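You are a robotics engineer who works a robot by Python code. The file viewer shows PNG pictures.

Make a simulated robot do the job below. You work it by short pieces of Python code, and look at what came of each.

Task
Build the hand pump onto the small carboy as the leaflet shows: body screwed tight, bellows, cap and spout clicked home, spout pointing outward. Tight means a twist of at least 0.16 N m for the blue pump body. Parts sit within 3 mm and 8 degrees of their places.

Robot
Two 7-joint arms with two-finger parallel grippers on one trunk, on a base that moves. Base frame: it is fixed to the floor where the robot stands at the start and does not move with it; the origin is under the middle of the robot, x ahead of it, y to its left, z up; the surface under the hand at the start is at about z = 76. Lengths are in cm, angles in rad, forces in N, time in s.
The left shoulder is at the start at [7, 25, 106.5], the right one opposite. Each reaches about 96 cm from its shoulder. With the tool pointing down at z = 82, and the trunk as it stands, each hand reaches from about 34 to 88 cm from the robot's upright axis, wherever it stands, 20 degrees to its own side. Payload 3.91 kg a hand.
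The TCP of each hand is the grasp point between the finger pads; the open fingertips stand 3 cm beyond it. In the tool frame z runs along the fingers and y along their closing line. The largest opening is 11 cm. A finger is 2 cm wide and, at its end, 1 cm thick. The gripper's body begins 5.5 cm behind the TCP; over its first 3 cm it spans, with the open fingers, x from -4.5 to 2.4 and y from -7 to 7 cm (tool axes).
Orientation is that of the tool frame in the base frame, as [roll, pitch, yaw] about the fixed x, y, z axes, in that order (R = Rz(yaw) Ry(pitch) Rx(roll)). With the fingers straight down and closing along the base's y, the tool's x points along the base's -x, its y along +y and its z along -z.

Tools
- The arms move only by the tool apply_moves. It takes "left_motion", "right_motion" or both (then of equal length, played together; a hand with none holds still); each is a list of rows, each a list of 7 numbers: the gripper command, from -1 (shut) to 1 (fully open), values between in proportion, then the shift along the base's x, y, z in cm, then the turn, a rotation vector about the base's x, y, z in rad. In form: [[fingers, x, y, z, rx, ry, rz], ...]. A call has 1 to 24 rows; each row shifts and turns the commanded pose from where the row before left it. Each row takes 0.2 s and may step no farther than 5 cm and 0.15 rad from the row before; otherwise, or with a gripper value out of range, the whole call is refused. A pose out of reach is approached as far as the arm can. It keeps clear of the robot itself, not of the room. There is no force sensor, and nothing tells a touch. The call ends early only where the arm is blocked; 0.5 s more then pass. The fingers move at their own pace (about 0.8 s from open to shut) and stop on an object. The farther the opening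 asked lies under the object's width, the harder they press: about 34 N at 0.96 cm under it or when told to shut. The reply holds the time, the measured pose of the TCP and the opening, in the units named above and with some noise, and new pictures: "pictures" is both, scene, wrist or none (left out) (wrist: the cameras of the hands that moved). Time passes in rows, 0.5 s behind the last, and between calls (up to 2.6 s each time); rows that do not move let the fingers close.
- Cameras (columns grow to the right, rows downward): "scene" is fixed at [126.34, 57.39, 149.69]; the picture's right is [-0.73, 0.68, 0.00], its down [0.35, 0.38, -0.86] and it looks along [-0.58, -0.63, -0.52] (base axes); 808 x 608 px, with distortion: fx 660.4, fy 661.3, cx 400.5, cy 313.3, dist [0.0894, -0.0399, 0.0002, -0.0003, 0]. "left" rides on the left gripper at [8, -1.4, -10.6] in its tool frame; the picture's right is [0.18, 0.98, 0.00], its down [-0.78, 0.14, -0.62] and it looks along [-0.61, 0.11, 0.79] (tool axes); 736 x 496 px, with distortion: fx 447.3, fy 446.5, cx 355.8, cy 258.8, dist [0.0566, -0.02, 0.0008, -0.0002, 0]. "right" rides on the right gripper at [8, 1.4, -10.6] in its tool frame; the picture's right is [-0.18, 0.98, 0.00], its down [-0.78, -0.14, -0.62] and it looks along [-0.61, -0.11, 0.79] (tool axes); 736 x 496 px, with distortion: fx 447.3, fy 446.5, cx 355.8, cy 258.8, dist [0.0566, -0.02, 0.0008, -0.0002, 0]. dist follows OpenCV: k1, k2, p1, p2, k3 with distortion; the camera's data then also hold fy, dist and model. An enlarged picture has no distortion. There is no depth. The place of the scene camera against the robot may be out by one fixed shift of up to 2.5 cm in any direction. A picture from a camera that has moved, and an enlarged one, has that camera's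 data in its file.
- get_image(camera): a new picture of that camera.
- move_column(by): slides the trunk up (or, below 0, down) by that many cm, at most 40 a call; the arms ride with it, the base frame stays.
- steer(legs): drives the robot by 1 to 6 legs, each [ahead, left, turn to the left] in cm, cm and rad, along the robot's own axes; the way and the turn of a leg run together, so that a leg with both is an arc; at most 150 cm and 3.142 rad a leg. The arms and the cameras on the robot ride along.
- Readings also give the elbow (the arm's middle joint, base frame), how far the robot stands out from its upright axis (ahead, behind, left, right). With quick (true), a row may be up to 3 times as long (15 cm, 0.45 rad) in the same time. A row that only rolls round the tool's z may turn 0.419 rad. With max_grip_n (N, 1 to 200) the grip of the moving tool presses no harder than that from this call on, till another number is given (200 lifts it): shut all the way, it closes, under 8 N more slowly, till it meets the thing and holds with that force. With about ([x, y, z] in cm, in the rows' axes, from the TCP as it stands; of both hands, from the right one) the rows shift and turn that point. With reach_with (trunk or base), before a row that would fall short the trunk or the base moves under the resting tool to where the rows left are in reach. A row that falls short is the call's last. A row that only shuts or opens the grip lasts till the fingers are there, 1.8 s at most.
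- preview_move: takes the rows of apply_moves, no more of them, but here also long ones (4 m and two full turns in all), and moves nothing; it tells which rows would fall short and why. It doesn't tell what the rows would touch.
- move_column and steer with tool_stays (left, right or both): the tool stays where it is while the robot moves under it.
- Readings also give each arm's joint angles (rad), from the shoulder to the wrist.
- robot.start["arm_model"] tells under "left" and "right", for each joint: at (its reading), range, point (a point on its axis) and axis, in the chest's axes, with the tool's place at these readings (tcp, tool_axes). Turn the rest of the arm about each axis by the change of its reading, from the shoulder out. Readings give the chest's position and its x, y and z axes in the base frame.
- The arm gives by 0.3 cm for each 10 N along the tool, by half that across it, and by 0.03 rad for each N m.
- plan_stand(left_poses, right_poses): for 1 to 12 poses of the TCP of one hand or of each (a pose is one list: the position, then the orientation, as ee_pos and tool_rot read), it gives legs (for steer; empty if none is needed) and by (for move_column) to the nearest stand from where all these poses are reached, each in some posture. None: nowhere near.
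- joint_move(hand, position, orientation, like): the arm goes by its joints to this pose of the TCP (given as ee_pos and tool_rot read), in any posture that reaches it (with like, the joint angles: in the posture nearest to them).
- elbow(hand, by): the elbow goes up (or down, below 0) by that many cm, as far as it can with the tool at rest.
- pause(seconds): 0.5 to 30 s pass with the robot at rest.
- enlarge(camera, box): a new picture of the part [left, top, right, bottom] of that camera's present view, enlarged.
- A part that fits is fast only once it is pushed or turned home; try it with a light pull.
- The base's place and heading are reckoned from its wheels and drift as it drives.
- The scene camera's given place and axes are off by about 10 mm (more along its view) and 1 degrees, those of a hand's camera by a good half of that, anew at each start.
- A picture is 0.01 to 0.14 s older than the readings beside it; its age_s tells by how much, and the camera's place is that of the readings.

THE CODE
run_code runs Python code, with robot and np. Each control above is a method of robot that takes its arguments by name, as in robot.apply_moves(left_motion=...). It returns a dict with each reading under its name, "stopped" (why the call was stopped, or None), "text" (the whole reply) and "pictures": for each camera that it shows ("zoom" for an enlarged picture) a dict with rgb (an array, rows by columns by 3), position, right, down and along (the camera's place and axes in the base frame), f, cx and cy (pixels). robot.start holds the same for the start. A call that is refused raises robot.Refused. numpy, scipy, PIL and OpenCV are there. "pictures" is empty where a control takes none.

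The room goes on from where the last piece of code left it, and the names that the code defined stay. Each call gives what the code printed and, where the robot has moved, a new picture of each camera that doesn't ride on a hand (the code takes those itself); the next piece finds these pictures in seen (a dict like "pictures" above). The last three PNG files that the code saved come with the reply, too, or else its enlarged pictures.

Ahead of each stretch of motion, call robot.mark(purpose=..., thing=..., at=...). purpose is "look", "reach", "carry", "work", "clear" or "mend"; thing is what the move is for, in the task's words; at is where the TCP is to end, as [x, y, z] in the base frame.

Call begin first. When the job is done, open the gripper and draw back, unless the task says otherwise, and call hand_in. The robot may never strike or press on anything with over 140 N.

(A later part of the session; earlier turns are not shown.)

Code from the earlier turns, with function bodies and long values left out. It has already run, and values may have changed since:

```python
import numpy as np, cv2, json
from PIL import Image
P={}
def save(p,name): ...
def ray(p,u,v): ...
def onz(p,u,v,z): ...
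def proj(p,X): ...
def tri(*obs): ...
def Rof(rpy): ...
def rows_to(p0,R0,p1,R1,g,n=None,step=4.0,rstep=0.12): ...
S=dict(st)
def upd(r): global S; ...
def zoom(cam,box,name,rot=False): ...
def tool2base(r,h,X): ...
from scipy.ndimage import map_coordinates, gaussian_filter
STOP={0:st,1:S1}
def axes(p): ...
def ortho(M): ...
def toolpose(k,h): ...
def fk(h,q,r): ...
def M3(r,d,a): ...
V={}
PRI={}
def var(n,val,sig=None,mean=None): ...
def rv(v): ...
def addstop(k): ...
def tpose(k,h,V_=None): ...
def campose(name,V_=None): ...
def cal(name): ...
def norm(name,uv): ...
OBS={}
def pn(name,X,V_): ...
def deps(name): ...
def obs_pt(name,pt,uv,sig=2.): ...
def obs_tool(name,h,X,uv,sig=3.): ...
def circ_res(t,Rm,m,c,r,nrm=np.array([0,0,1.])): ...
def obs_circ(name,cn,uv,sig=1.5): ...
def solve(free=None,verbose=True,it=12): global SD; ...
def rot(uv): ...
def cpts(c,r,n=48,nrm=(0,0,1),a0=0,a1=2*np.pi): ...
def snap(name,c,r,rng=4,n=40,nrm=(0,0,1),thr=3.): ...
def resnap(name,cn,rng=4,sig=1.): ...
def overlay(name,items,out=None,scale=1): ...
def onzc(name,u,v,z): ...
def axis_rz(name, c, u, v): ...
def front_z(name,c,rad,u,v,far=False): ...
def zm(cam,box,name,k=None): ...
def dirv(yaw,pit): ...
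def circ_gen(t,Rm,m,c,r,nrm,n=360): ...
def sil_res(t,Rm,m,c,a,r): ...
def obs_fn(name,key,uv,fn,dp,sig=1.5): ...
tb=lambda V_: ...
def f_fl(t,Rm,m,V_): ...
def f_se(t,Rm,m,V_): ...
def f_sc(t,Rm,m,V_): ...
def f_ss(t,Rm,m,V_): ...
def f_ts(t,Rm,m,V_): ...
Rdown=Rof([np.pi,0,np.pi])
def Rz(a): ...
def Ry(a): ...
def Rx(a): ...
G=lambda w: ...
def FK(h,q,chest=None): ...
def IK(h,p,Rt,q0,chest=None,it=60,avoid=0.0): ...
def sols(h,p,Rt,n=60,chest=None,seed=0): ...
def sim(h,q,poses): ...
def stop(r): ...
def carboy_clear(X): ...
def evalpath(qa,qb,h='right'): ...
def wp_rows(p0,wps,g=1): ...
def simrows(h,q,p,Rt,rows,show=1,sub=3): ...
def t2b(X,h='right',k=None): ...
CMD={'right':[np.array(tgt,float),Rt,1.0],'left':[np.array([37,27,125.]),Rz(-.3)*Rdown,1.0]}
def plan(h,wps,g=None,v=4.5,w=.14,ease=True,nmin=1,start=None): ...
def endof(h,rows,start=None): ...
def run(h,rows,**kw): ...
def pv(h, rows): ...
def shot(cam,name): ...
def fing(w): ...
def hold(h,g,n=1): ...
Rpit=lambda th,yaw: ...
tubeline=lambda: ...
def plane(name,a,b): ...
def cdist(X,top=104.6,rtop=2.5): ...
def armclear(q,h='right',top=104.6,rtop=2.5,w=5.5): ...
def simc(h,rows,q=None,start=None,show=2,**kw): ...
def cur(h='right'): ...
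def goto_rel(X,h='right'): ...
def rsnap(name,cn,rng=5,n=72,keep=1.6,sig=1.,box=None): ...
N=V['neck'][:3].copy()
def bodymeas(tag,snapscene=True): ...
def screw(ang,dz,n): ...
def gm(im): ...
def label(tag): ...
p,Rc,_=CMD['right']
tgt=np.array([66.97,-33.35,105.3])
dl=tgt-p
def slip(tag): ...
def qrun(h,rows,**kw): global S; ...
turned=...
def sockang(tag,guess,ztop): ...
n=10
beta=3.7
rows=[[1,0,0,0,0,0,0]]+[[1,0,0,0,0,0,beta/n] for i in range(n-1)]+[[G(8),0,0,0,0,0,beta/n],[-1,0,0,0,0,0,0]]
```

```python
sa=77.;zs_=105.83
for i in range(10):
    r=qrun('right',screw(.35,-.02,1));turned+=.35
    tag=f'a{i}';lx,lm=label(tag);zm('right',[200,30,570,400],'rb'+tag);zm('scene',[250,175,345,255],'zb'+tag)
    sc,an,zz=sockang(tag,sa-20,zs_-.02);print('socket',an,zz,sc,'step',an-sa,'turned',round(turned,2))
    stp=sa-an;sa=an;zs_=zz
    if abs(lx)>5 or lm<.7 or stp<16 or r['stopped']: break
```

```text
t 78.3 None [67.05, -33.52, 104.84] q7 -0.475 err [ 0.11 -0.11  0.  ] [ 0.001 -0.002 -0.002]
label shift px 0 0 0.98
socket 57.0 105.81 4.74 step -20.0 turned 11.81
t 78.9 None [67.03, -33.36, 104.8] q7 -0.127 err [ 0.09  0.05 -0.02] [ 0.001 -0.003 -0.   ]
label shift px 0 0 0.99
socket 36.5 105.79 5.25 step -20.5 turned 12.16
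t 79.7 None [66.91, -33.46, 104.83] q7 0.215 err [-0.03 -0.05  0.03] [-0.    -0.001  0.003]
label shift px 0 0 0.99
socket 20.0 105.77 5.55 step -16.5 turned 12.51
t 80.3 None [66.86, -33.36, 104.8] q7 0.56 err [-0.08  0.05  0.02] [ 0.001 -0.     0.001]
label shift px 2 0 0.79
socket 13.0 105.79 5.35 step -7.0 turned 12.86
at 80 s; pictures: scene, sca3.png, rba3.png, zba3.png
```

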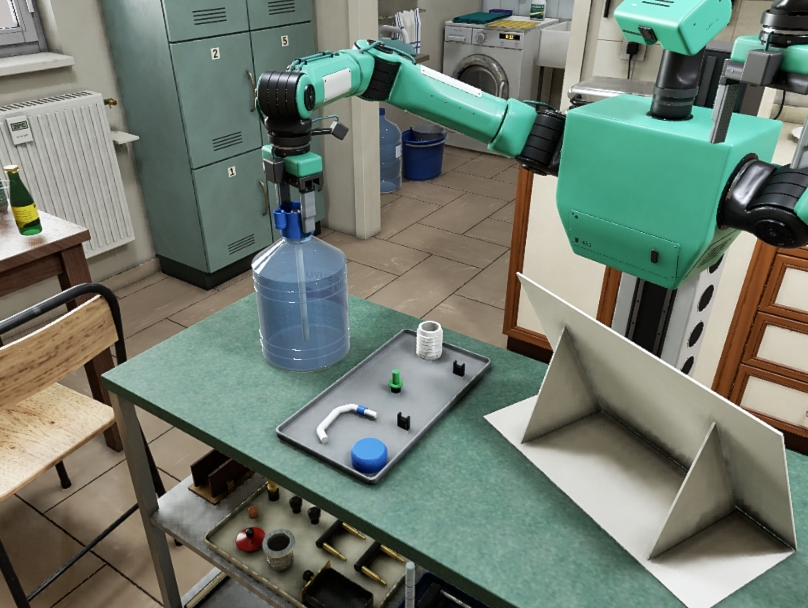

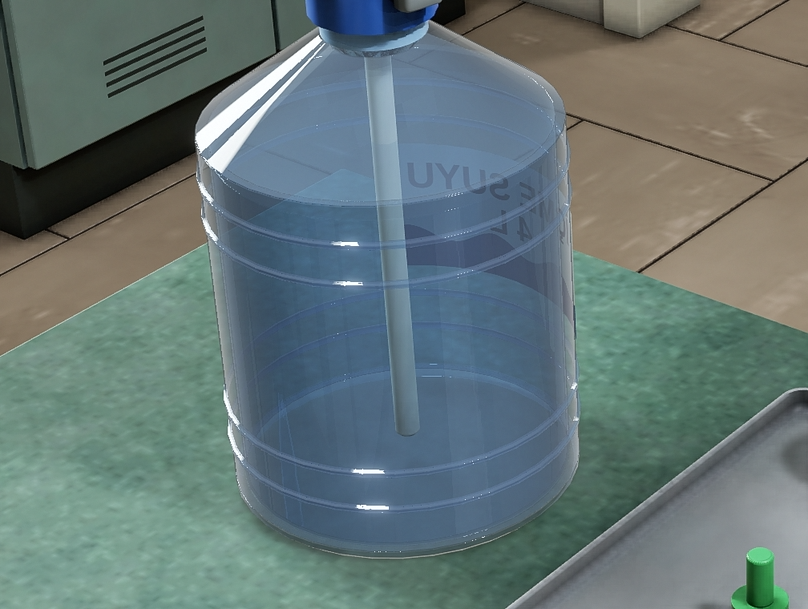

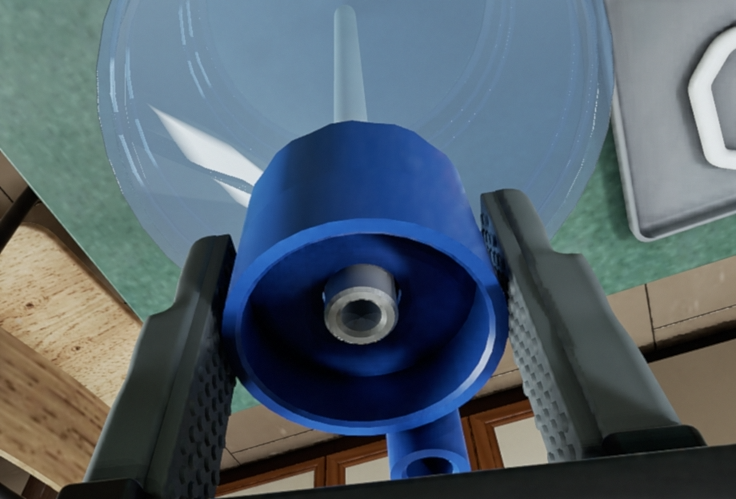

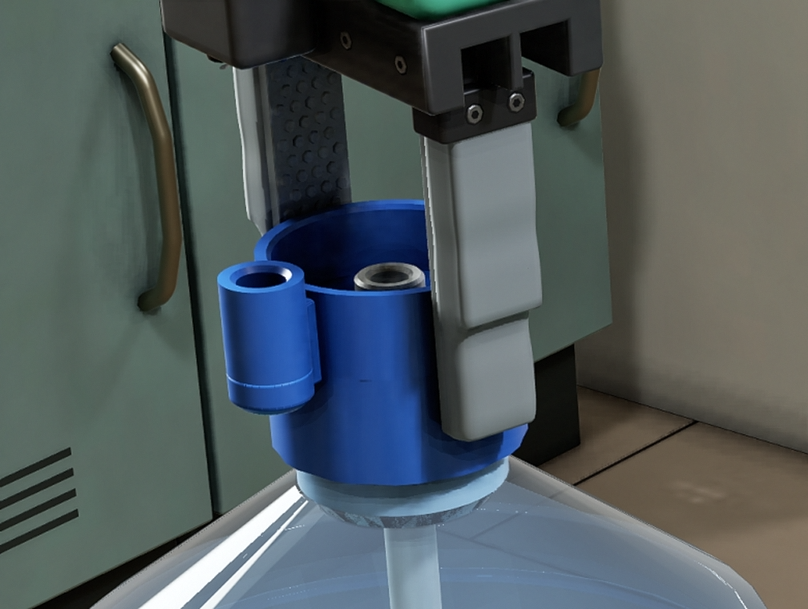

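```python
im=np.vstack([np.hstack([P['rb'+t_]['rgb'][300:499,260:500] for t_ in('9','a1','a2','a3')]),np.hstack([cv2.resize(P['zb'+t_]['rgb'][180:500,200:560],(240,213)) for t_ in('9','a1','a2','a3')])])
Image.fromarray(im).save('cmp.png')
for k_ in sorted(STOP)[-6:]: print(STOP[k_]['right_finger_gap'],STOP[k_]['right_tool_rot'],STOP[k_]['right_joint angles'])
```

```text
5.87 [3.138, -0.001, 0.81] [2.238, 0.681, -2.227, 1.349, 2.098, -1.506, 2.81]
5.79 [-3.141, 0.001, -1.765] [2.028, 0.759, -1.848, 1.344, 1.878, -1.684, -0.822]
5.79 [-3.141, 0.002, -2.114] [2.042, 0.757, -1.878, 1.346, 1.892, -1.669, -0.475]
5.79 [-3.141, 0.003, -2.462] [2.046, 0.757, -1.883, 1.347, 1.895, -1.665, -0.127]
5.8 [-3.141, 0.001, -2.809] [2.073, 0.754, -1.929, 1.351, 1.92, -1.646, 0.215]
5.89 [3.141, 0.0, 3.123] [2.096, 0.747, -1.965, 1.351, 1.943, -1.63, 0.56]
at 80 s; pictures: cmp.png
```

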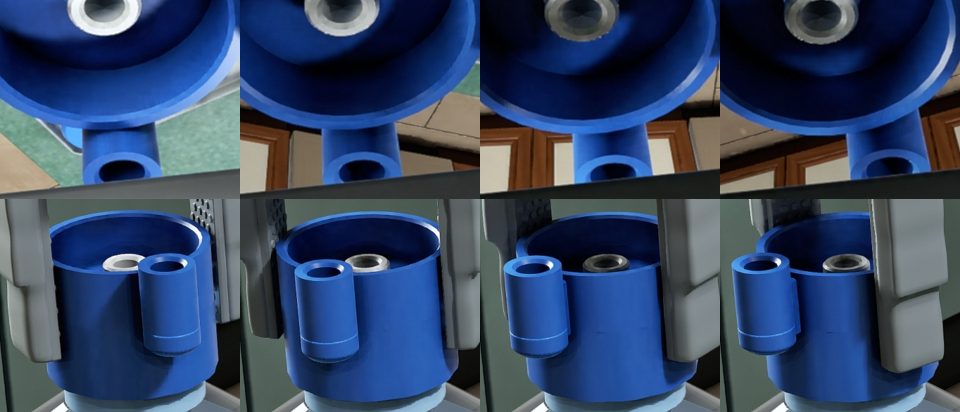

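```python
r=qrun('right',screw(.18,0,4));turned+=.18
tag='b0';lx,lm=label(tag);zm('right',[200,30,570,400],'rb'+tag);zm('scene',[250,175,345,255],'zb'+tag)
sc,an,zz=sockang(tag,sa-10,zs_);print('socket',an,zz,sc,'step',an-sa,r['right_finger_gap']);sa=an
```

```text
t 81.3 None [66.96, -33.5, 104.81] q7 0.728 err [ 0.02 -0.09  0.03] [0.    0.005 0.008]
label shift px 2 0 0.79
socket 13.0 105.79 5.54 step 0.0 5.81
at 81 s; pictures: scene, scb0.png, rbb0.png, zbb0.png
```

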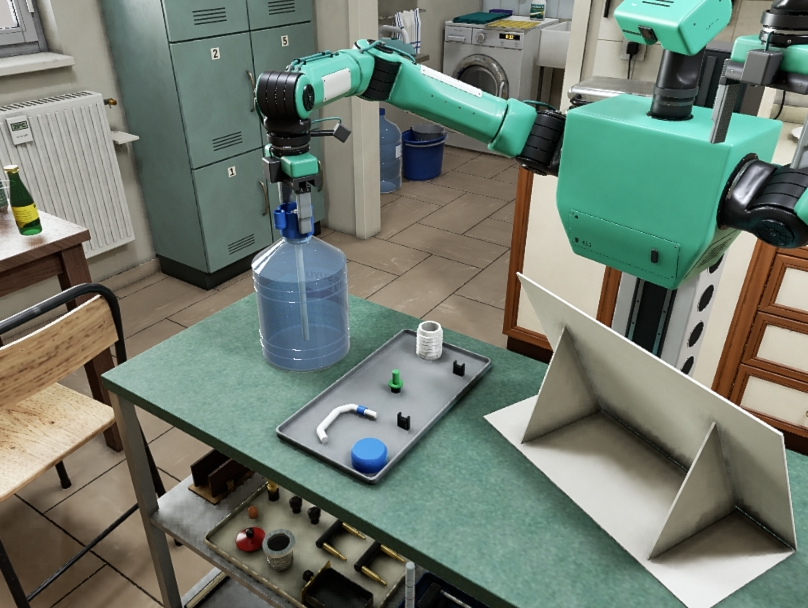

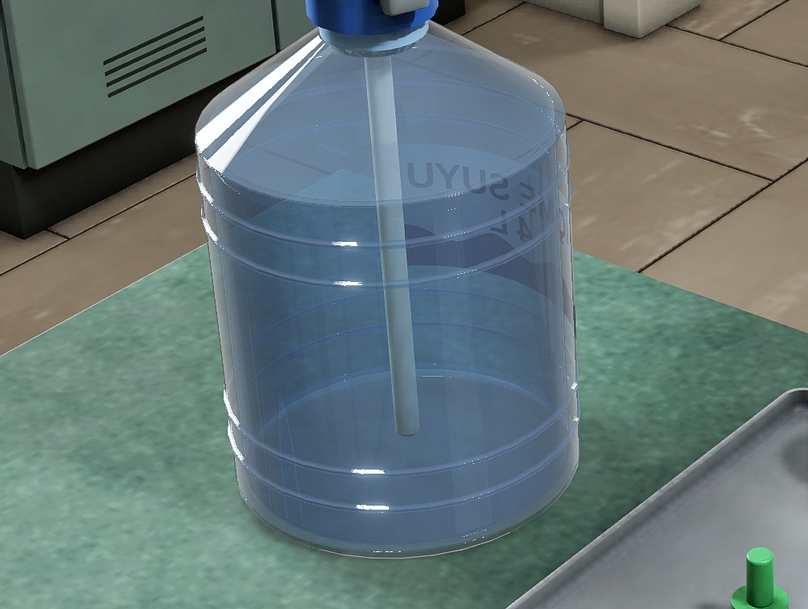

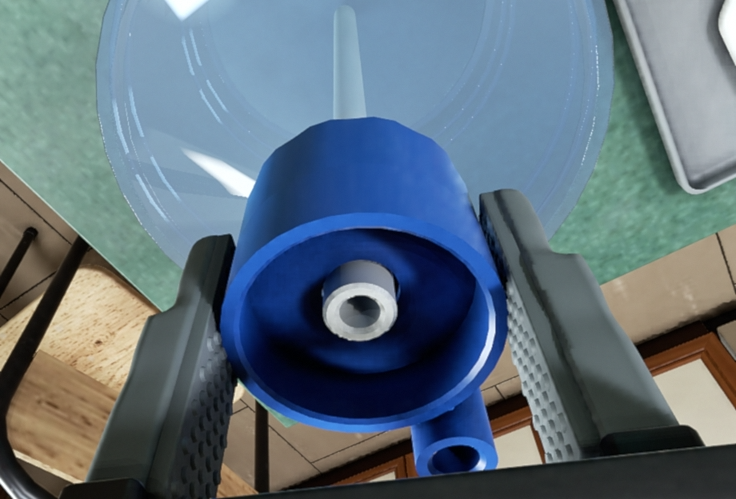

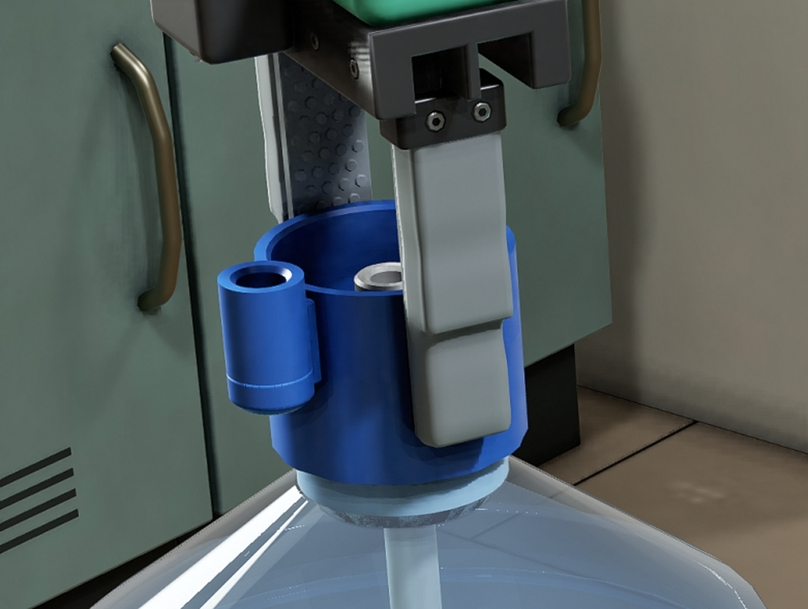

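```python
Vc=V['valve'].copy();Rv=Rz(-.3)*Rdown
robot.mark(purpose='clear',thing='blue pump body',at=[66.9,-33.4,111])
pc=CMD['right'][0]
r1=hold('right',G(7.4))+[[G(7.4),0,0,2.5,0,0,0],[G(7.4),0,0,3,0,0,0]]
e1=endof('right',r1)
wps=[([66,-26,111.5],None),([64.3,-15,102],Rv),(np.r_[Vc[:2]+[-.05,.07],86.0],Rv)]
r2=plan('right',wps,g=G(3.2),start=e1)
simc('right',r1+r2+[[0,0,0,-4.6,0,0,0]],top=105.8,rtop=3,w=5)
if pv('right',r1+r2):
    run('right',r1,max_grip_n=200)
    robot.mark(purpose='reach',thing='green valve',at=[Vc[0],Vc[1],81.4])
    run('right',r2)
    zm('right',[270,100,490,260],'rv1');zm('scene',[360,335,440,405],'zv1')
    overlay('rv1',[cpts(Vc,.52,20),cpts(Vc-[0,0,2.55],1.3)]);overlay('zv1',[cpts(Vc,.52,20),cpts(Vc-[0,0,2.55],1.3),t2b(fing(3.36))])
```

```text
0 [ 66.94 -33.41 104.78] [ 2.088  0.741 -1.974  1.338  1.946 -1.625  0.73 ] [ 34. -50. 121.] 0.0 [13.   4.5  9.4  0.6]
2 [ 66.94 -33.41 110.28] [ 2.146  0.704 -1.951  1.258  1.979 -1.716  0.7  ] [ 34. -49. 123.] 0.01 [18.  10.  14.3  1.7]
4 [ 66.083 -26.602 111.496] [ 2.158  0.62  -1.925  1.299  2.024 -1.707  0.825] [ 35. -47. 125.] 0.0 [19.3 11.2 17.4  2.7]
6 [ 64.957 -19.085 107.679] [ 2.121  0.54  -1.925  1.396  2.041 -1.608  1.034] [ 37. -44. 124.] 0.0 [17.3  8.6 19.3  7.9]
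8 [ 64.188 -14.305 100.444] [ 2.042  0.487 -1.956  1.483  2.002 -1.47   1.193] [ 40. -42. 122.] 0.0 [12.8  9.  20.5  7.5]
10 [ 63.768 -11.714  92.099] [ 1.939  0.445 -2.001  1.529  1.927 -1.335  1.268] [ 42. -40. 119.] 0.0 [ 8.1  6.5 18.2  9.8]
12 [ 63.673 -11.132  86.   ] [ 1.859  0.425 -2.041  1.534  1.865 -1.246  1.297] [ 43. -40. 116.] 0.0 [ 5.4  6.7 17.3 10.4]
13 [ 63.673 -11.132  81.4  ] [ 1.796  0.411 -2.072  1.523  1.819 -1.182  1.309] [ 44. -39. 114.] 0.0 [ 4.5  6.7 17.2 10.4]
every row is in reach
t 82.6 stopped None
left [37.02, 27.18, 124.83] [3.139, -0.001, 2.845] gap 10.99 q [2.56, 0.946, -1.681, 1.911, -0.754, 2.0, -2.321] elb [20.87, 56.26, 127.39]
right [66.98, -33.42, 110.18] [3.141, -0.005, 2.938] gap 7.44 q [2.149, 0.707, -1.946, 1.265, 1.977, -1.717, 0.709] elb [33.71, -49.52, 123.09]
cmd [ 66.94 -33.41 110.28] err [ 0.04 -0.01 -0.1 ] [ 0.002  0.005 -0.004]
t 85.7 stopped None
left [37.03, 27.29, 124.9] [3.139, -0.001, 2.845] gap 10.99 q [2.562, 0.944, -1.681, 1.906, -0.752, 2.004, -2.321] elb [20.96, 56.11, 127.37]
right [63.85, -11.17, 85.88] [-3.14, 0.0, 2.839] gap 3.2 q [1.871, 0.422, -2.047, 1.539, 1.868, -1.243, 1.304] elb [42.86, -39.75, 116.56]
cmd [ 63.673 -11.132  86.   ] err [ 0.177 -0.038 -0.12 ] [-0.002  0.    -0.003]
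at 86 s; pictures: scene, zv1.png, rv1_o.png, zv1_o.png
```

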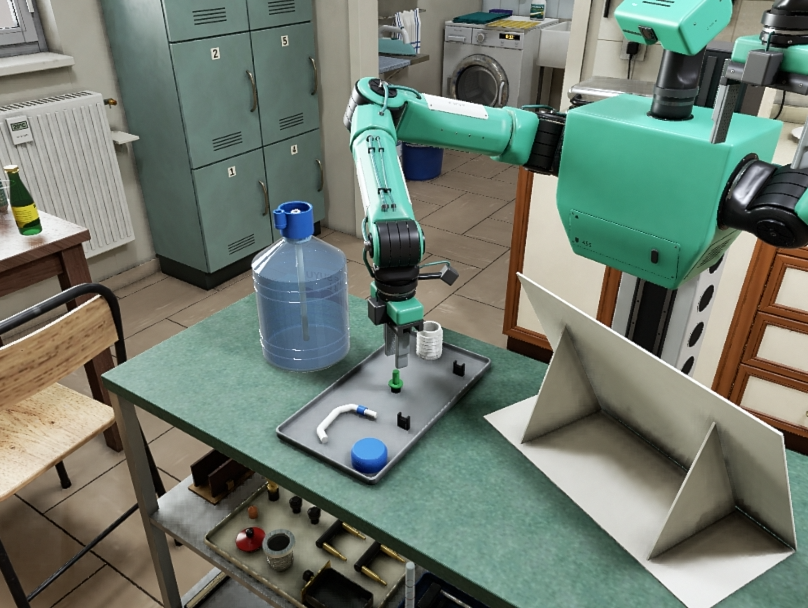

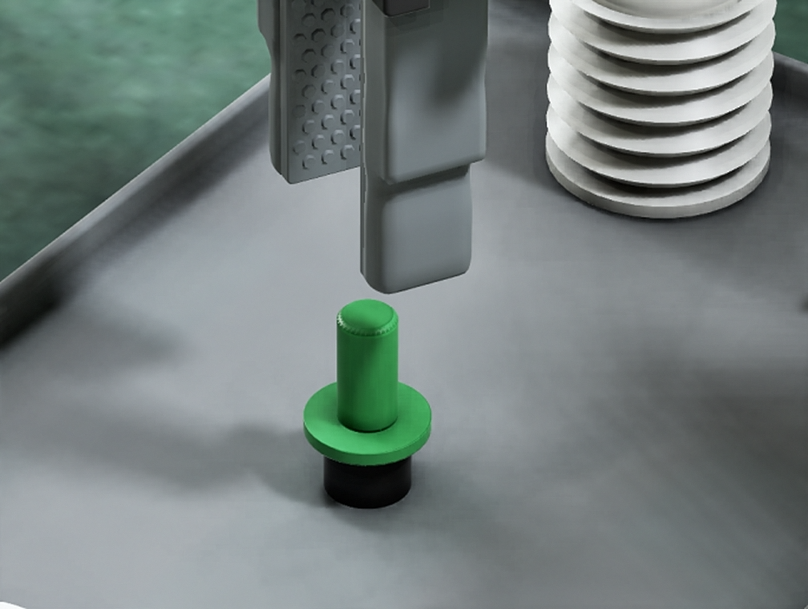

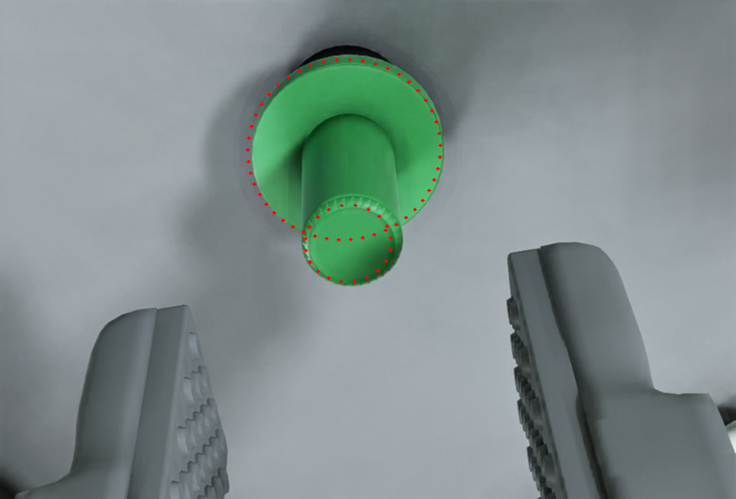

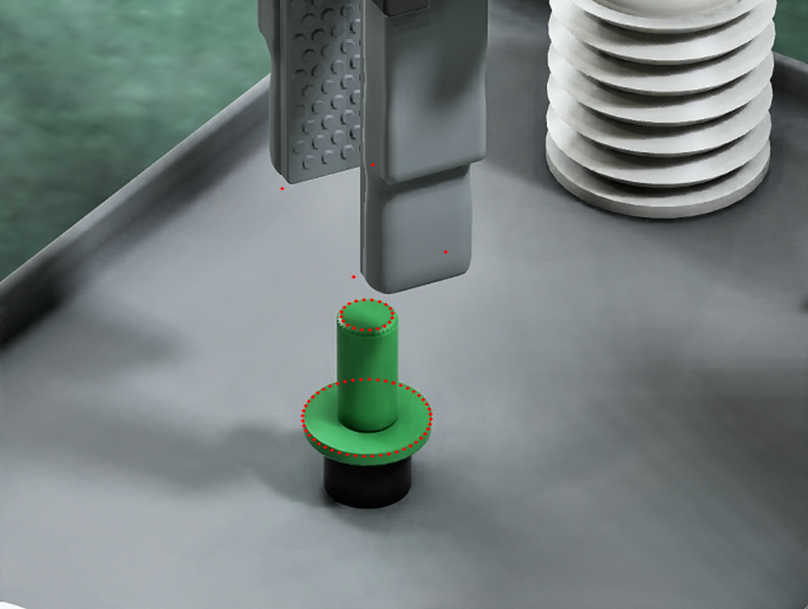

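```python
obs_pt('rv1','valve',(353,245),2);obs_pt('zv1','valve',(367,315),1.5)
obs_tool('zv1','right',[-1,-1.6,3],(289,184),2);obs_tool('zv1','right',[-1,1.6,3],(361,272),3)
obs_tool('rv1','right',[1,-1.6,3],(189,305),2);obs_tool('rv1','right',[1,1.6,3],(507,254),2)
solve(verbose=False);t,Rm=cur();vt=Rm.T@(V['valve']-t);print(V['valve'],vt,V[f'n_right{max(STOP)}'])
dlt=Rm@(vt-np.array([0,0,0.95]))
rows=plan('right',[(CMD['right'][0]+dlt,None)],v=2.2)
run('right',rows+hold('right',G(3.2))+hold('right',-1),max_grip_n=12)
zm('right',[270,130,490,290],'rv2');zm('scene',[360,335,440,405],'zv2')
```

```text
bad []
[ 63.73  -11.177  80.473] [ 0.037 -0.019  5.444] [-0.075  0.009  0.037 -0.     0.    -0.   ]
t 88.6 stopped None
left [37.03, 27.29, 124.9] [3.139, -0.001, 2.845] gap 10.99 q [2.562, 0.946, -1.681, 1.909, -0.752, 2.002, -2.321] elb [20.91, 56.08, 127.29]
right [63.71, -11.05, 81.63] [-3.137, -0.003, 2.841] gap 1.14 q [1.81, 0.408, -2.079, 1.532, 1.824, -1.18, 1.319] elb [43.48, -39.38, 114.64]
cmd [ 63.629 -11.147  81.506] err [0.081 0.097 0.124] [-0.003  0.004 -0.001]
at 89 s; pictures: scene, rv2.png, zv2.png
```

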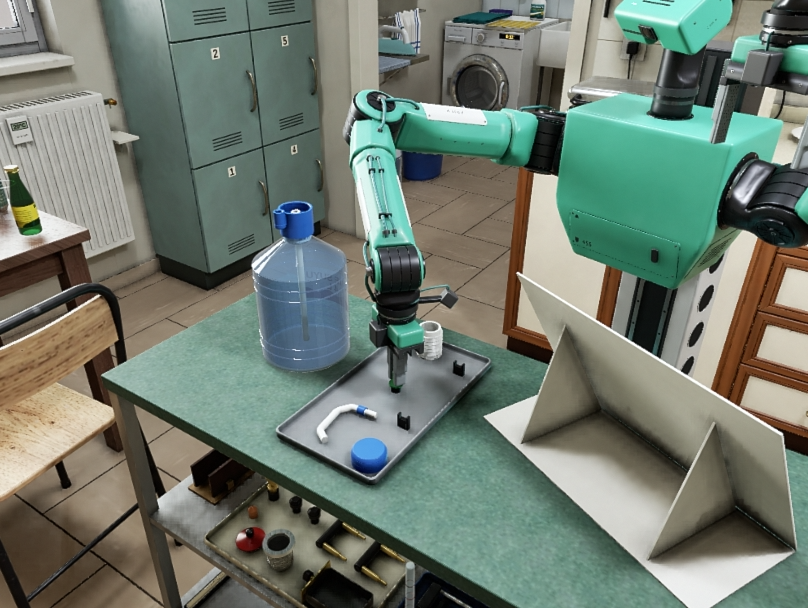

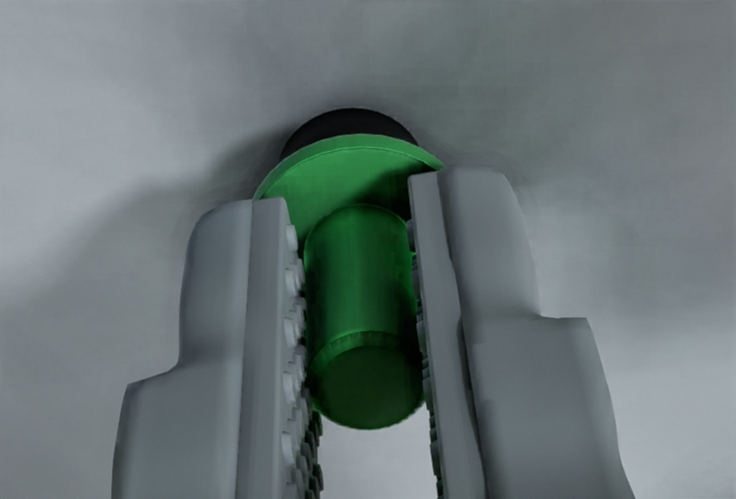

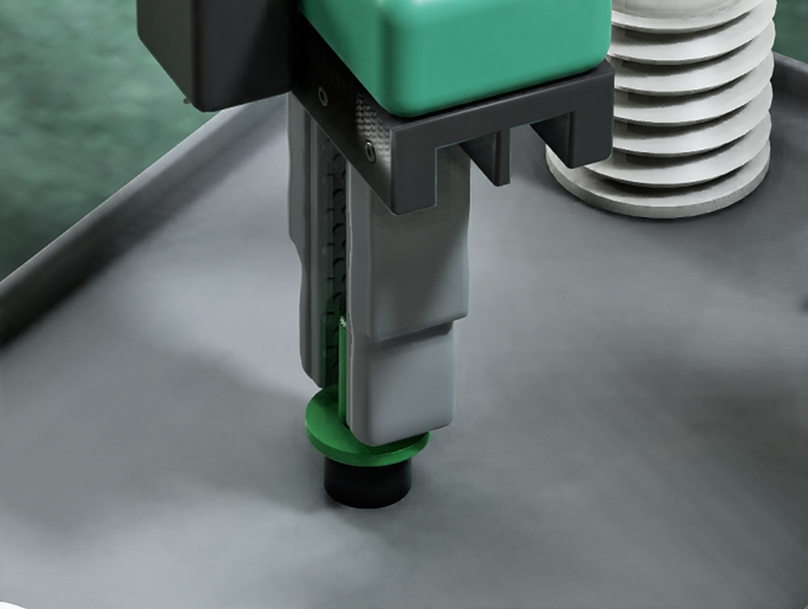

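```python
robot.mark(purpose='carry',thing='green valve into the stub',at=[67,-33.45,108.5])
pc=CMD['right'][0]
wps=[(pc+[0,0,6],None),([64.2,-14,102],None),([65.6,-23,112],None),([66.6,-30.5,112.8],None),([66.92,-33.42,111.4],None)]
rows=plan('right',wps,g=-1)
simc('right',rows,top=105.8,rtop=3,w=1.2,show=3)
if pv('right',rows):
    run('right',rows)
    zm('right',[250,80,500,290],'rv3');zm('scene',[258,170,330,230],'zv3')
```

```text
0 [ 63.629 -11.147  84.   ] [ 1.835  0.42  -2.065  1.534  1.848 -1.209  1.301] [ 43. -39. 116.] 0.01 [ 4.9  6.6 17.2 12.1]
3 [ 63.872 -12.319  96.372] [ 1.996  0.457 -1.986  1.513  1.972 -1.392  1.239] [ 41. -41. 121.] 0.0 [10.7  8.6 19.7 10.9]
6 [ 64.739 -17.262 107.667] [ 2.126  0.512 -1.935  1.4    2.056 -1.59   1.103] [ 38. -43. 125.] 0.0 [17.7  9.6 20.9 11.1]
9 [ 66.288 -28.005 112.693] [ 2.179  0.627 -1.947  1.27   2.034 -1.72   0.885] [ 35. -47. 125.] 0.0 [20.3 12.4 18.1  4. ]
11 [ 66.92 -33.42 111.4 ] [ 2.166  0.695 -1.97   1.242  1.995 -1.722  0.788] [ 34. -49. 124.] 0.0 [19.1 11.1 15.4  2.6]
every row is in reach
t 91.6 stopped None
left [36.99, 27.32, 124.92] [3.139, -0.001, 2.845] gap 10.99 q [2.56, 0.946, -1.681, 1.909, -0.752, 2.0, -2.321] elb [20.91, 56.08, 127.29]
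right [66.88, -33.41, 111.49] [-3.139, -0.003, 2.841] gap 1.13 q [2.171, 0.7, -1.951, 1.253, 1.986, -1.737, 0.801] elb [33.55, -48.93, 124.27]
cmd [ 66.92 -33.42 111.4 ] err [-0.04  0.01  0.09] [-0.002  0.004 -0.001]
at 92 s; pictures: scene, rv3.png, zv3.png
```

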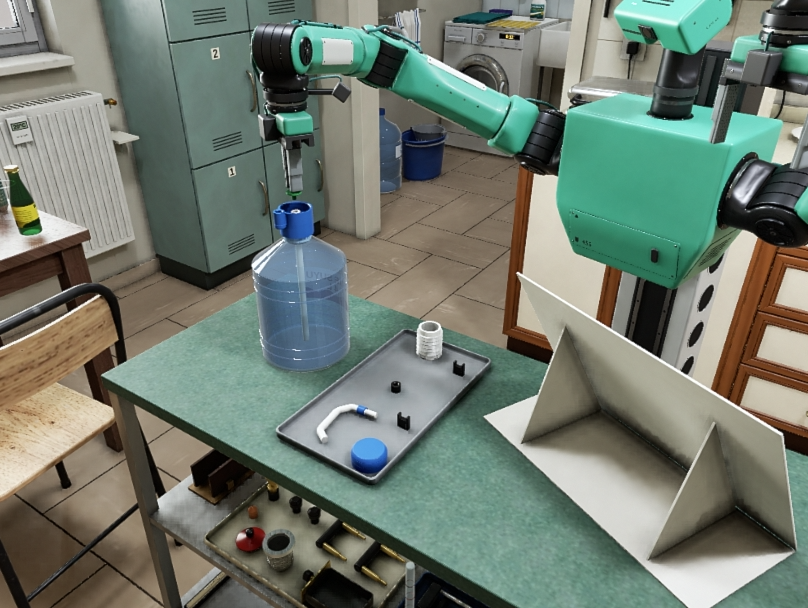

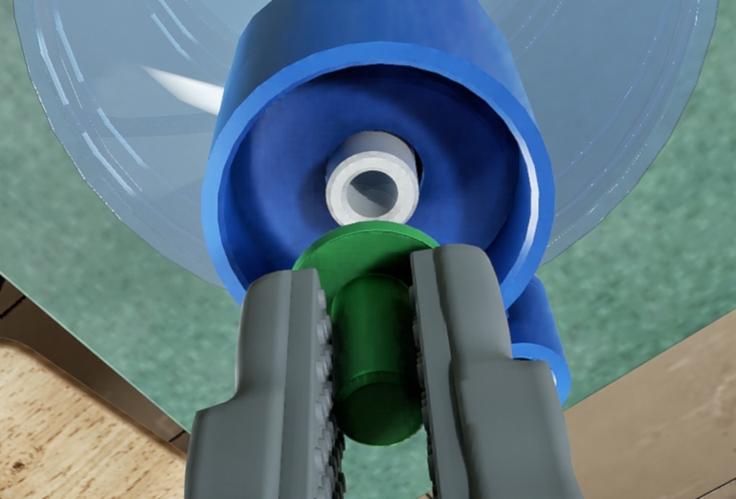

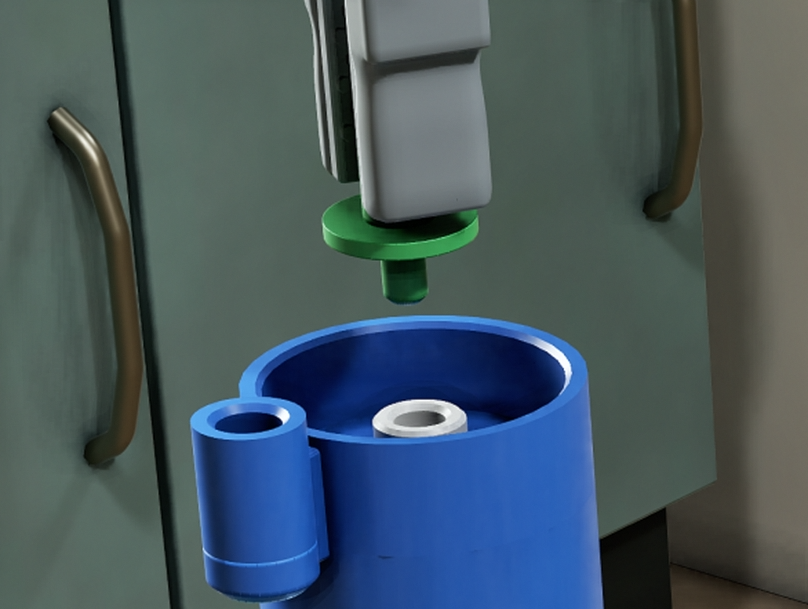

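```python
t,Rm=cur()
var('stub2',V['stub']);obs_pt('rv3','stub2',(372,193),1.5);obs_pt('zv3','stub2',(420,414),1.5)
var('vd',np.r_[t+Rm@[0,0,3.7],1.3]);PRI['vd']=(V['vd'].copy(),np.array([1,1,.3,.02]))
obs_circ('zv3','vd',[(322,222),(345,200),(479,216),(400,242),(350,240),(455,233)],2)
obs_circ('rv3','vd',[(300,265),(330,240),(370,229),(410,235)],2)
var('vtop',t+Rm@[0,0,1.1]);obs_pt('rv3','vtop',(378,411),3)
var('vtip',t+Rm@[0,0,5.1]);obs_pt('zv3','vtip',(406,297),1.5)
OBS['vaxis']=(lambda V_:np.r_[(V_['vtop']-V_['vd'][:3]-[0,0,2.6])/.04,(V_['vtip']-V_['vd'][:3])[:2]/.02],['vtop','vd','vtip'])
var('bf',[N[0],N[1],105.15,2.94]);PRI['bf']=(V['bf'].copy(),np.array([1,1,.3,.01]))
obs_circ('zv3','bf',[(239,390),(420,315),(588,372),(400,446)],1.5);obs_circ('rv3','bf',[(201,200),(380,42),(555,195),(250,85),(515,95),(530,280),(225,285)],1.5)
solve(verbose=False);print(rsnap('zv3','bf',3),rsnap('rv3','bf',3));solve(verbose=False)
t,Rm=cur()
print('stub',V['stub2'],V['stub'],'vd',V['vd'],'tip',V['vtip'],'body',V['bf'],Rm.T@(V['vtip']-t),V[f'n_right{max(STOP)}'])
overlay('rv3',[cpts(V['vd'],1.3),cpts(V['stub2'],.7,24),cpts(V['bf'],2.94),cpts(V['vtop'],.52,20)]);overlay('zv3',[cpts(V['vd'],1.3),cpts(V['stub2'],.7,24),cpts(V['bf'],2.94),V['vtip']])
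```

```text
bad []
(67, 69) (53, 56)
bad []
stub [ 66.977 -33.418 104.489] [ 66.993 -33.462 104.459] vd [ 67.021 -33.506 108.034   1.298] tip [ 67.025 -33.508 106.6  ] body [ 67.09  -33.402 105.19    2.94 ] [-0.146 -0.005  4.948] [ 0.024 -0.041  0.058 -0.    -0.    -0.   ]
at 92 s; pictures: rv3_o.png, zv3_o.png
```

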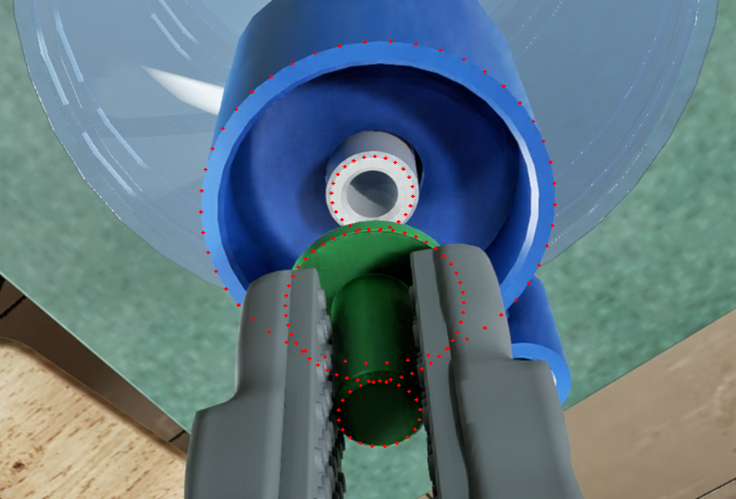

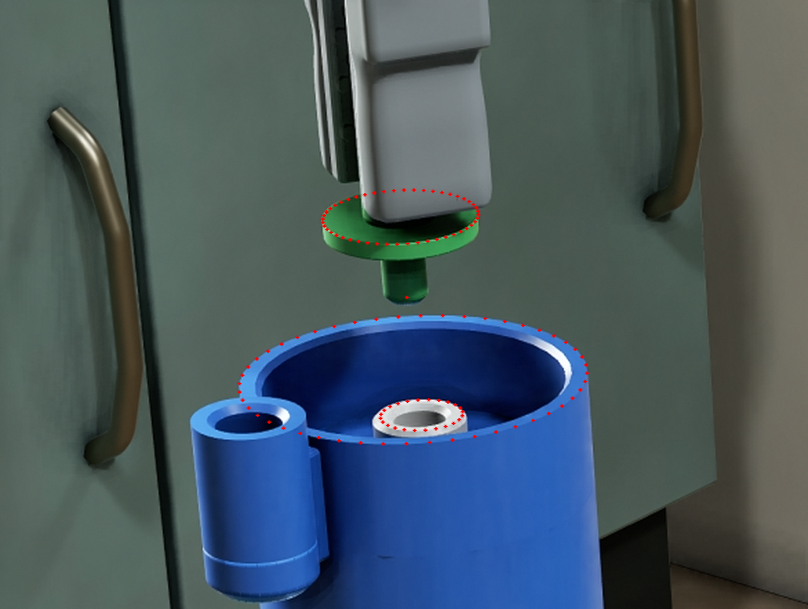

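```python
dxy=V['stub2'][:2]-V['vtip'][:2]
run('right',[[-1,*dxy,-1.2,0,0,0],[-1,0,0,-.6,0,0,0],[-1,0,0,-.5,0,0,0],[-1,0,0,-.5,0,0,0],[-1,0,0,-.4,0,0,0]])
zm('right',[250,80,500,290],'rv4');zm('scene',[258,170,330,230],'zv4')
overlay('zv4',[cpts(V['stub2']+[0,0,.3],1.3)])
```

```text
t 93.5 stopped None
left [36.97, 27.3, 124.93] [3.139, -0.001, 2.845] gap 10.99 q [2.56, 0.946, -1.681, 1.908, -0.754, 2.002, -2.321] elb [20.91, 56.08, 127.29]
right [66.85, -33.48, 108.16] [-3.14, -0.002, 2.839] gap 1.13 q [2.142, 0.721, -1.972, 1.304, 1.974, -1.677, 0.82] elb [33.78, -49.92, 122.85]
cmd [ 66.872 -33.33  108.2  ] err [-0.022 -0.15  -0.04 ] [-0.001  0.002 -0.003]
at 94 s; pictures: scene, rv4.png, zv4.png, zv4_o.png
```

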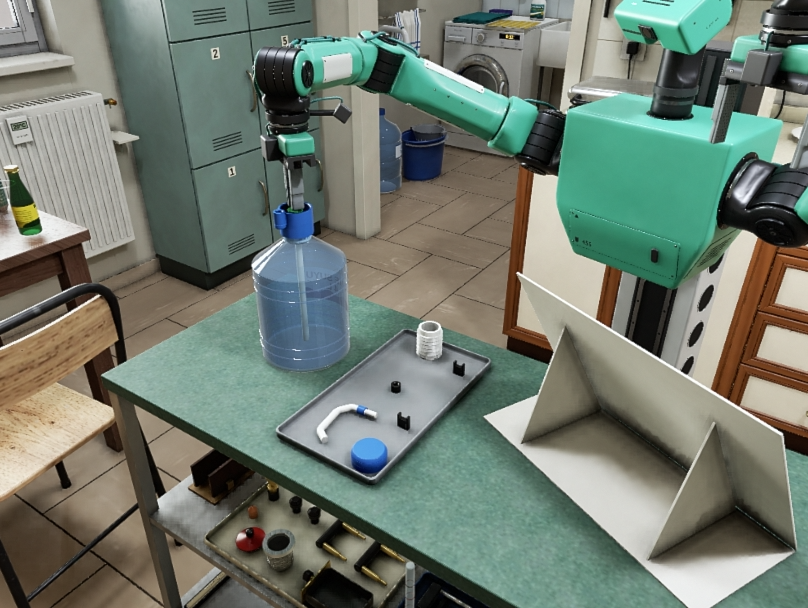

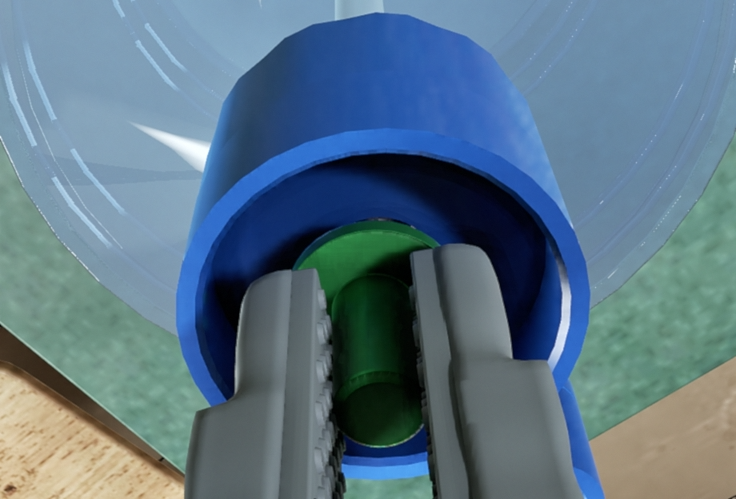

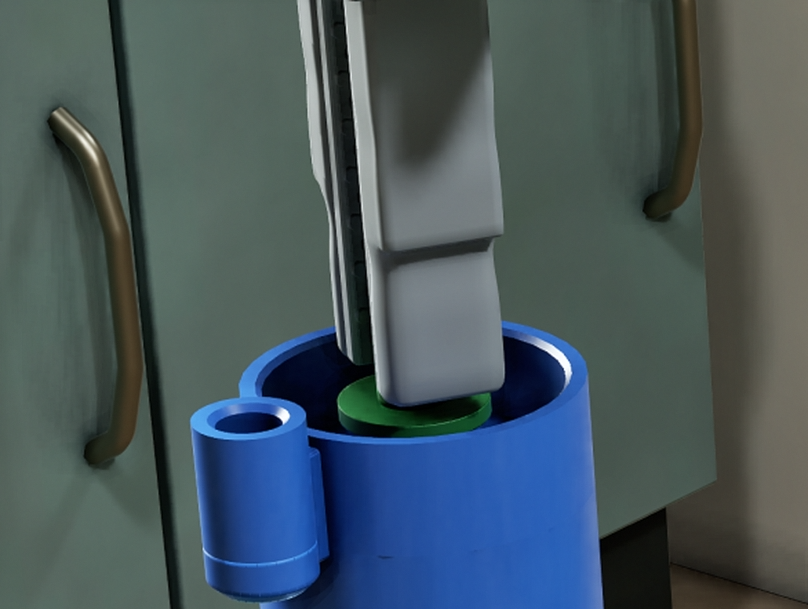

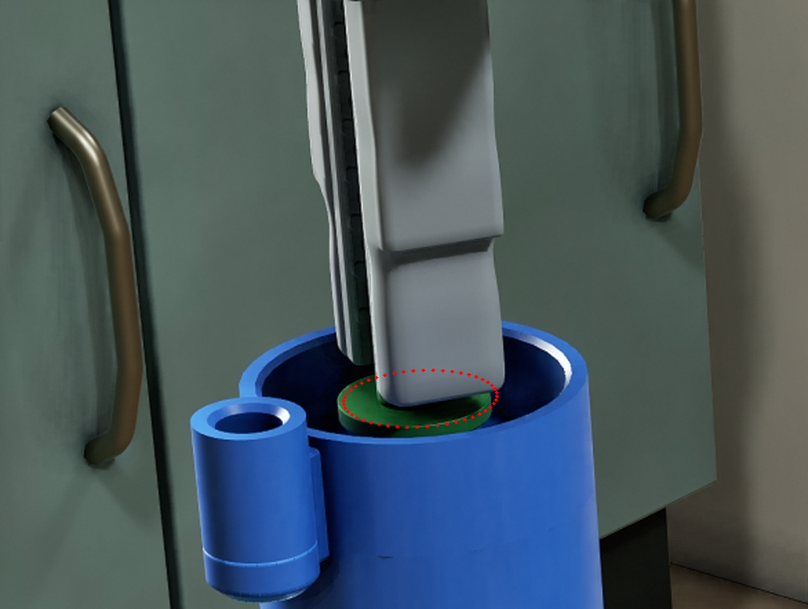

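```python
Lc=V['bell'][:3].copy()
robot.mark(purpose='clear',thing='green valve',at=[66.9,-33.4,112.5])
r1=hold('right',G(2.6))+[[G(2.6),0,0,2.0,0,0,0],[G(3.5),0,0,2.3,0,0,0]]
e1=endof('right',r1)
wps=[([62.5,-27,112.5],None),([54,-17.8,101],None),(np.r_[Lc[:2]+[-.08,.05],87.4],None)]
r2=plan('right',wps,g=G(6.2),start=e1)
simc('right',r1+r2+[[0,0,0,-5.5,0,0,0]],top=107.5,rtop=3,w=6)
if pv('right',r1+r2):
    run('right',r1,max_grip_n=200)
    robot.mark(purpose='reach',thing='white bellows',at=[Lc[0],Lc[1],81.9])
    run('right',r2)
    zm('right',[230,70,530,310],'rl1');zm('scene',[390,285,475,370],'zl1');zm('scene',[258,170,330,230],'zv5')
    overlay('rl1',[cpts(Lc,1.68),cpts(Lc,2.08)]);overlay('zl1',[cpts(Lc,1.68),t2b(fing(6.36))])
```

```text
0 [ 66.872 -33.33  108.2  ] [ 2.129  0.717 -1.974  1.294  1.974 -1.67   0.812] [ 34. -50. 123.] 0.01 [14.5  6.2 10.9  1. ]
2 [ 66.872 -33.33  112.5  ] [ 2.172  0.683 -1.957  1.222  1.998 -1.742  0.785] [ 34. -49. 124.] 0.01 [18.4 10.5 14.8  2.3]
4 [ 62.903 -27.515 112.5  ] [ 2.21   0.685 -1.937  1.411  2.041 -1.712  0.967] [ 33. -49. 125.] 0.0 [19.2 10.5 18.1  2.8]
6 [ 57.92  -21.709 108.717] [ 2.212  0.693 -1.932  1.651  2.058 -1.61   1.177] [ 33. -49. 125.] 0.0 [17.6  9.7 21.2  9.1]
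8 [ 54.251 -18.02  101.657] [ 2.156  0.691 -1.963  1.844  2.001 -1.462  1.34 ] [ 34. -49. 124.] 0.0 [14.4 11.9 23.4  9.3]
10 [ 51.843 -15.936  93.469] [ 2.062  0.668 -2.024  1.965  1.884 -1.312  1.468] [ 36. -48. 121.] 0.0 [11.8 10.2 22.3 11.9]
12 [ 50.983 -15.417  87.4  ] [ 1.978  0.648 -2.08   2.001  1.776 -1.214  1.532] [ 38. -48. 119.] 0.0 [10.6 10.4 21.6 12.8]
13 [ 50.983 -15.417  81.9  ] [ 1.892  0.625 -2.132  1.989  1.677 -1.134  1.566] [ 39. -47. 116.] 0.0 [ 8.7 10.4 21.4 12.8]
every row is in reach
t 95.2 stopped None
left [36.99, 27.3, 124.93] [3.139, -0.001, 2.845] gap 10.99 q [2.56, 0.946, -1.681, 1.909, -0.754, 2.0, -2.321] elb [20.95, 56.26, 127.75]
right [66.95, -33.48, 112.64] [-3.139, -0.004, 2.839] gap 3.55 q [2.185, 0.682, -1.962, 1.223, 2.002, -1.749, 0.787] elb [33.83, -48.77, 124.58]
cmd [ 66.872 -33.33  112.5  ] err [ 0.078 -0.15   0.14 ] [-0.001  0.005 -0.003]
t 98.3 stopped None
left [36.99, 27.34, 124.92] [3.139, -0.001, 2.845] gap 10.99 q [2.562, 0.944, -1.681, 1.906, -0.752, 2.002, -2.321] elb [20.7, 56.23, 127.39]
right [50.97, -15.55, 87.66] [3.141, 0.002, 2.84] gap 6.24 q [2.002, 0.651, -2.086, 2.014, 1.784, -1.213, 1.541] elb [37.42, -47.67, 119.14]
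cmd [ 50.983 -15.417  87.4  ] err [-0.013 -0.133  0.26 ] [-0.    -0.002 -0.002]
at 98 s; pictures: scene, zv5.png, rl1_o.png, zl1_o.png
```

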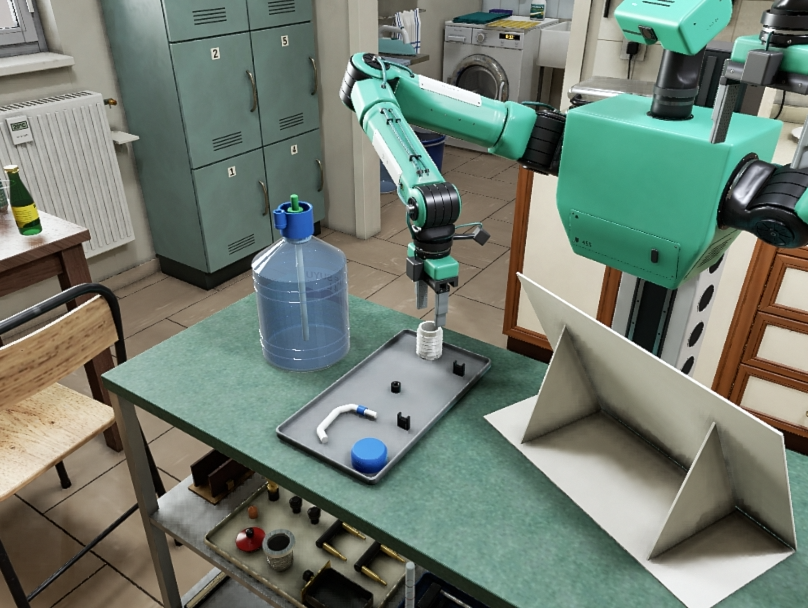

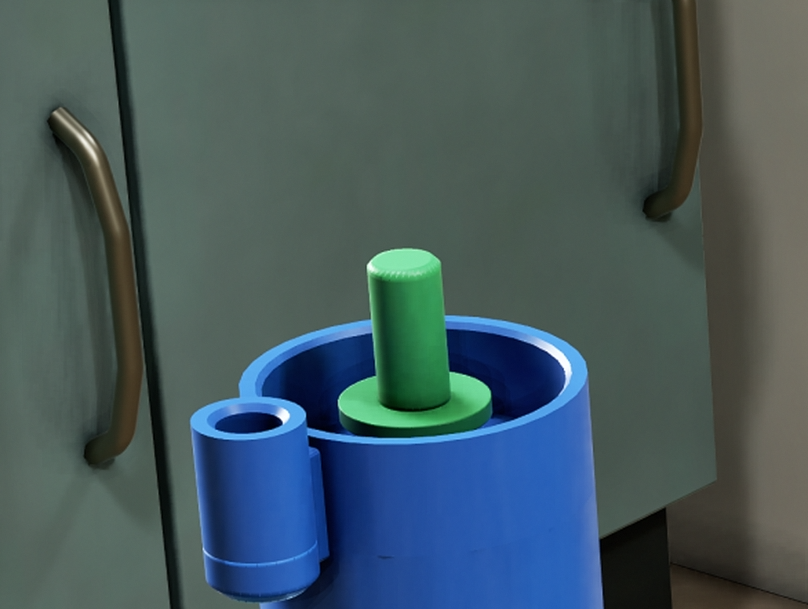

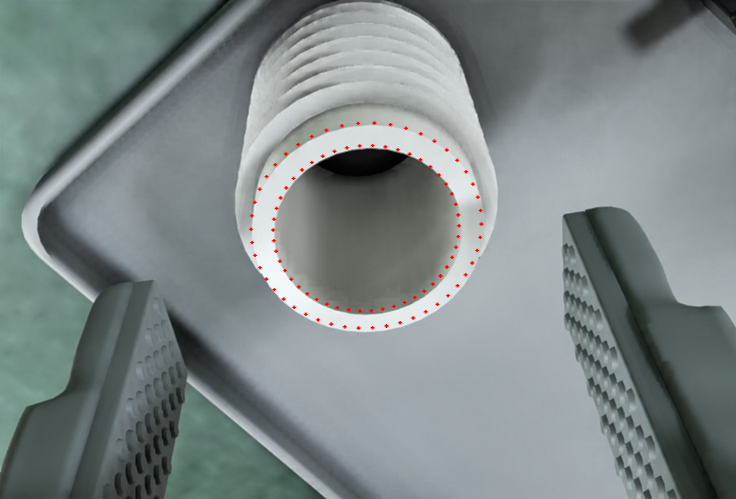

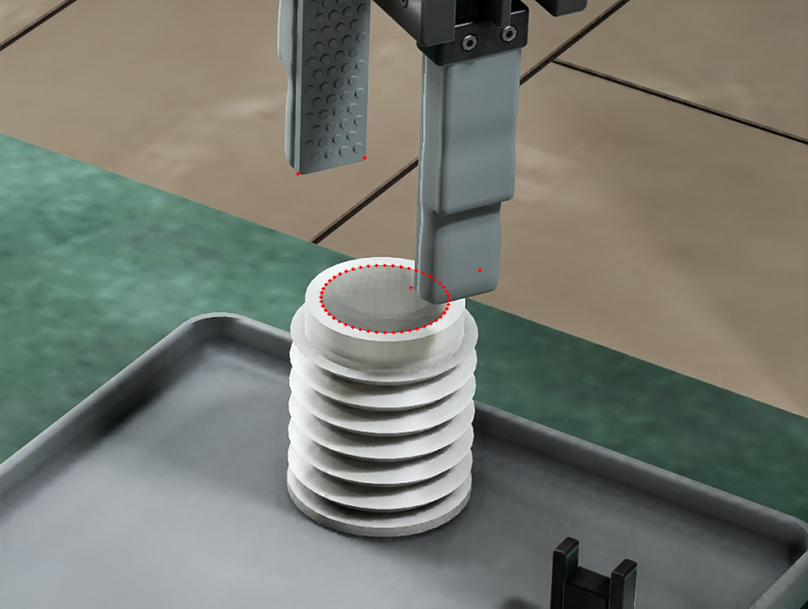

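```python
print(rsnap('rl1','bell',6),rsnap('zl1','bell',3))
obs_tool('zl1','right',[-1,-3.12,3],(301,174),2);obs_tool('zl1','right',[1,-3.12,3],(366,158),2)
solve(verbose=False);t,Rm=cur();lt=Rm.T@(V['bell'][:3]-t);print(V['bell'],lt,V[f'n_right{max(STOP)}'])
dlt=Rm@(lt-np.array([0,0,-0.6]))
rows=plan('right',[(CMD['right'][0]+dlt,None)],v=2.6)
run('right',rows+hold('right',G(6.2))+hold('right',-1),max_grip_n=25)
zm('right',[230,130,530,400],'rl2');zm('scene',[390,285,475,370],'zl2')
```

```text
(69, 72) (62, 66)
bad []
[ 51.076 -15.457  82.372   1.689] [-0.106  0.127  5.263] [-0.044  0.004 -0.026 -0.     0.    -0.   ]
t 101.3 stopped None
left [36.98, 27.36, 124.91] [3.139, -0.001, 2.845] gap 10.99 q [2.56, 0.946, -1.681, 1.911, -0.754, 2.0, -2.321] elb [20.73, 56.08, 127.43]
right [51.18, -15.4, 81.63] [-3.141, -0.002, 2.839] gap 4.76 q [1.897, 0.623, -2.135, 1.99, 1.677, -1.133, 1.573] elb [39.15, -46.75, 116.24]
cmd [ 51.134 -15.328  81.538] err [ 0.046 -0.072  0.092] [ 0.     0.002 -0.003]
at 101 s; pictures: scene, rl2.png, zl2.png
```

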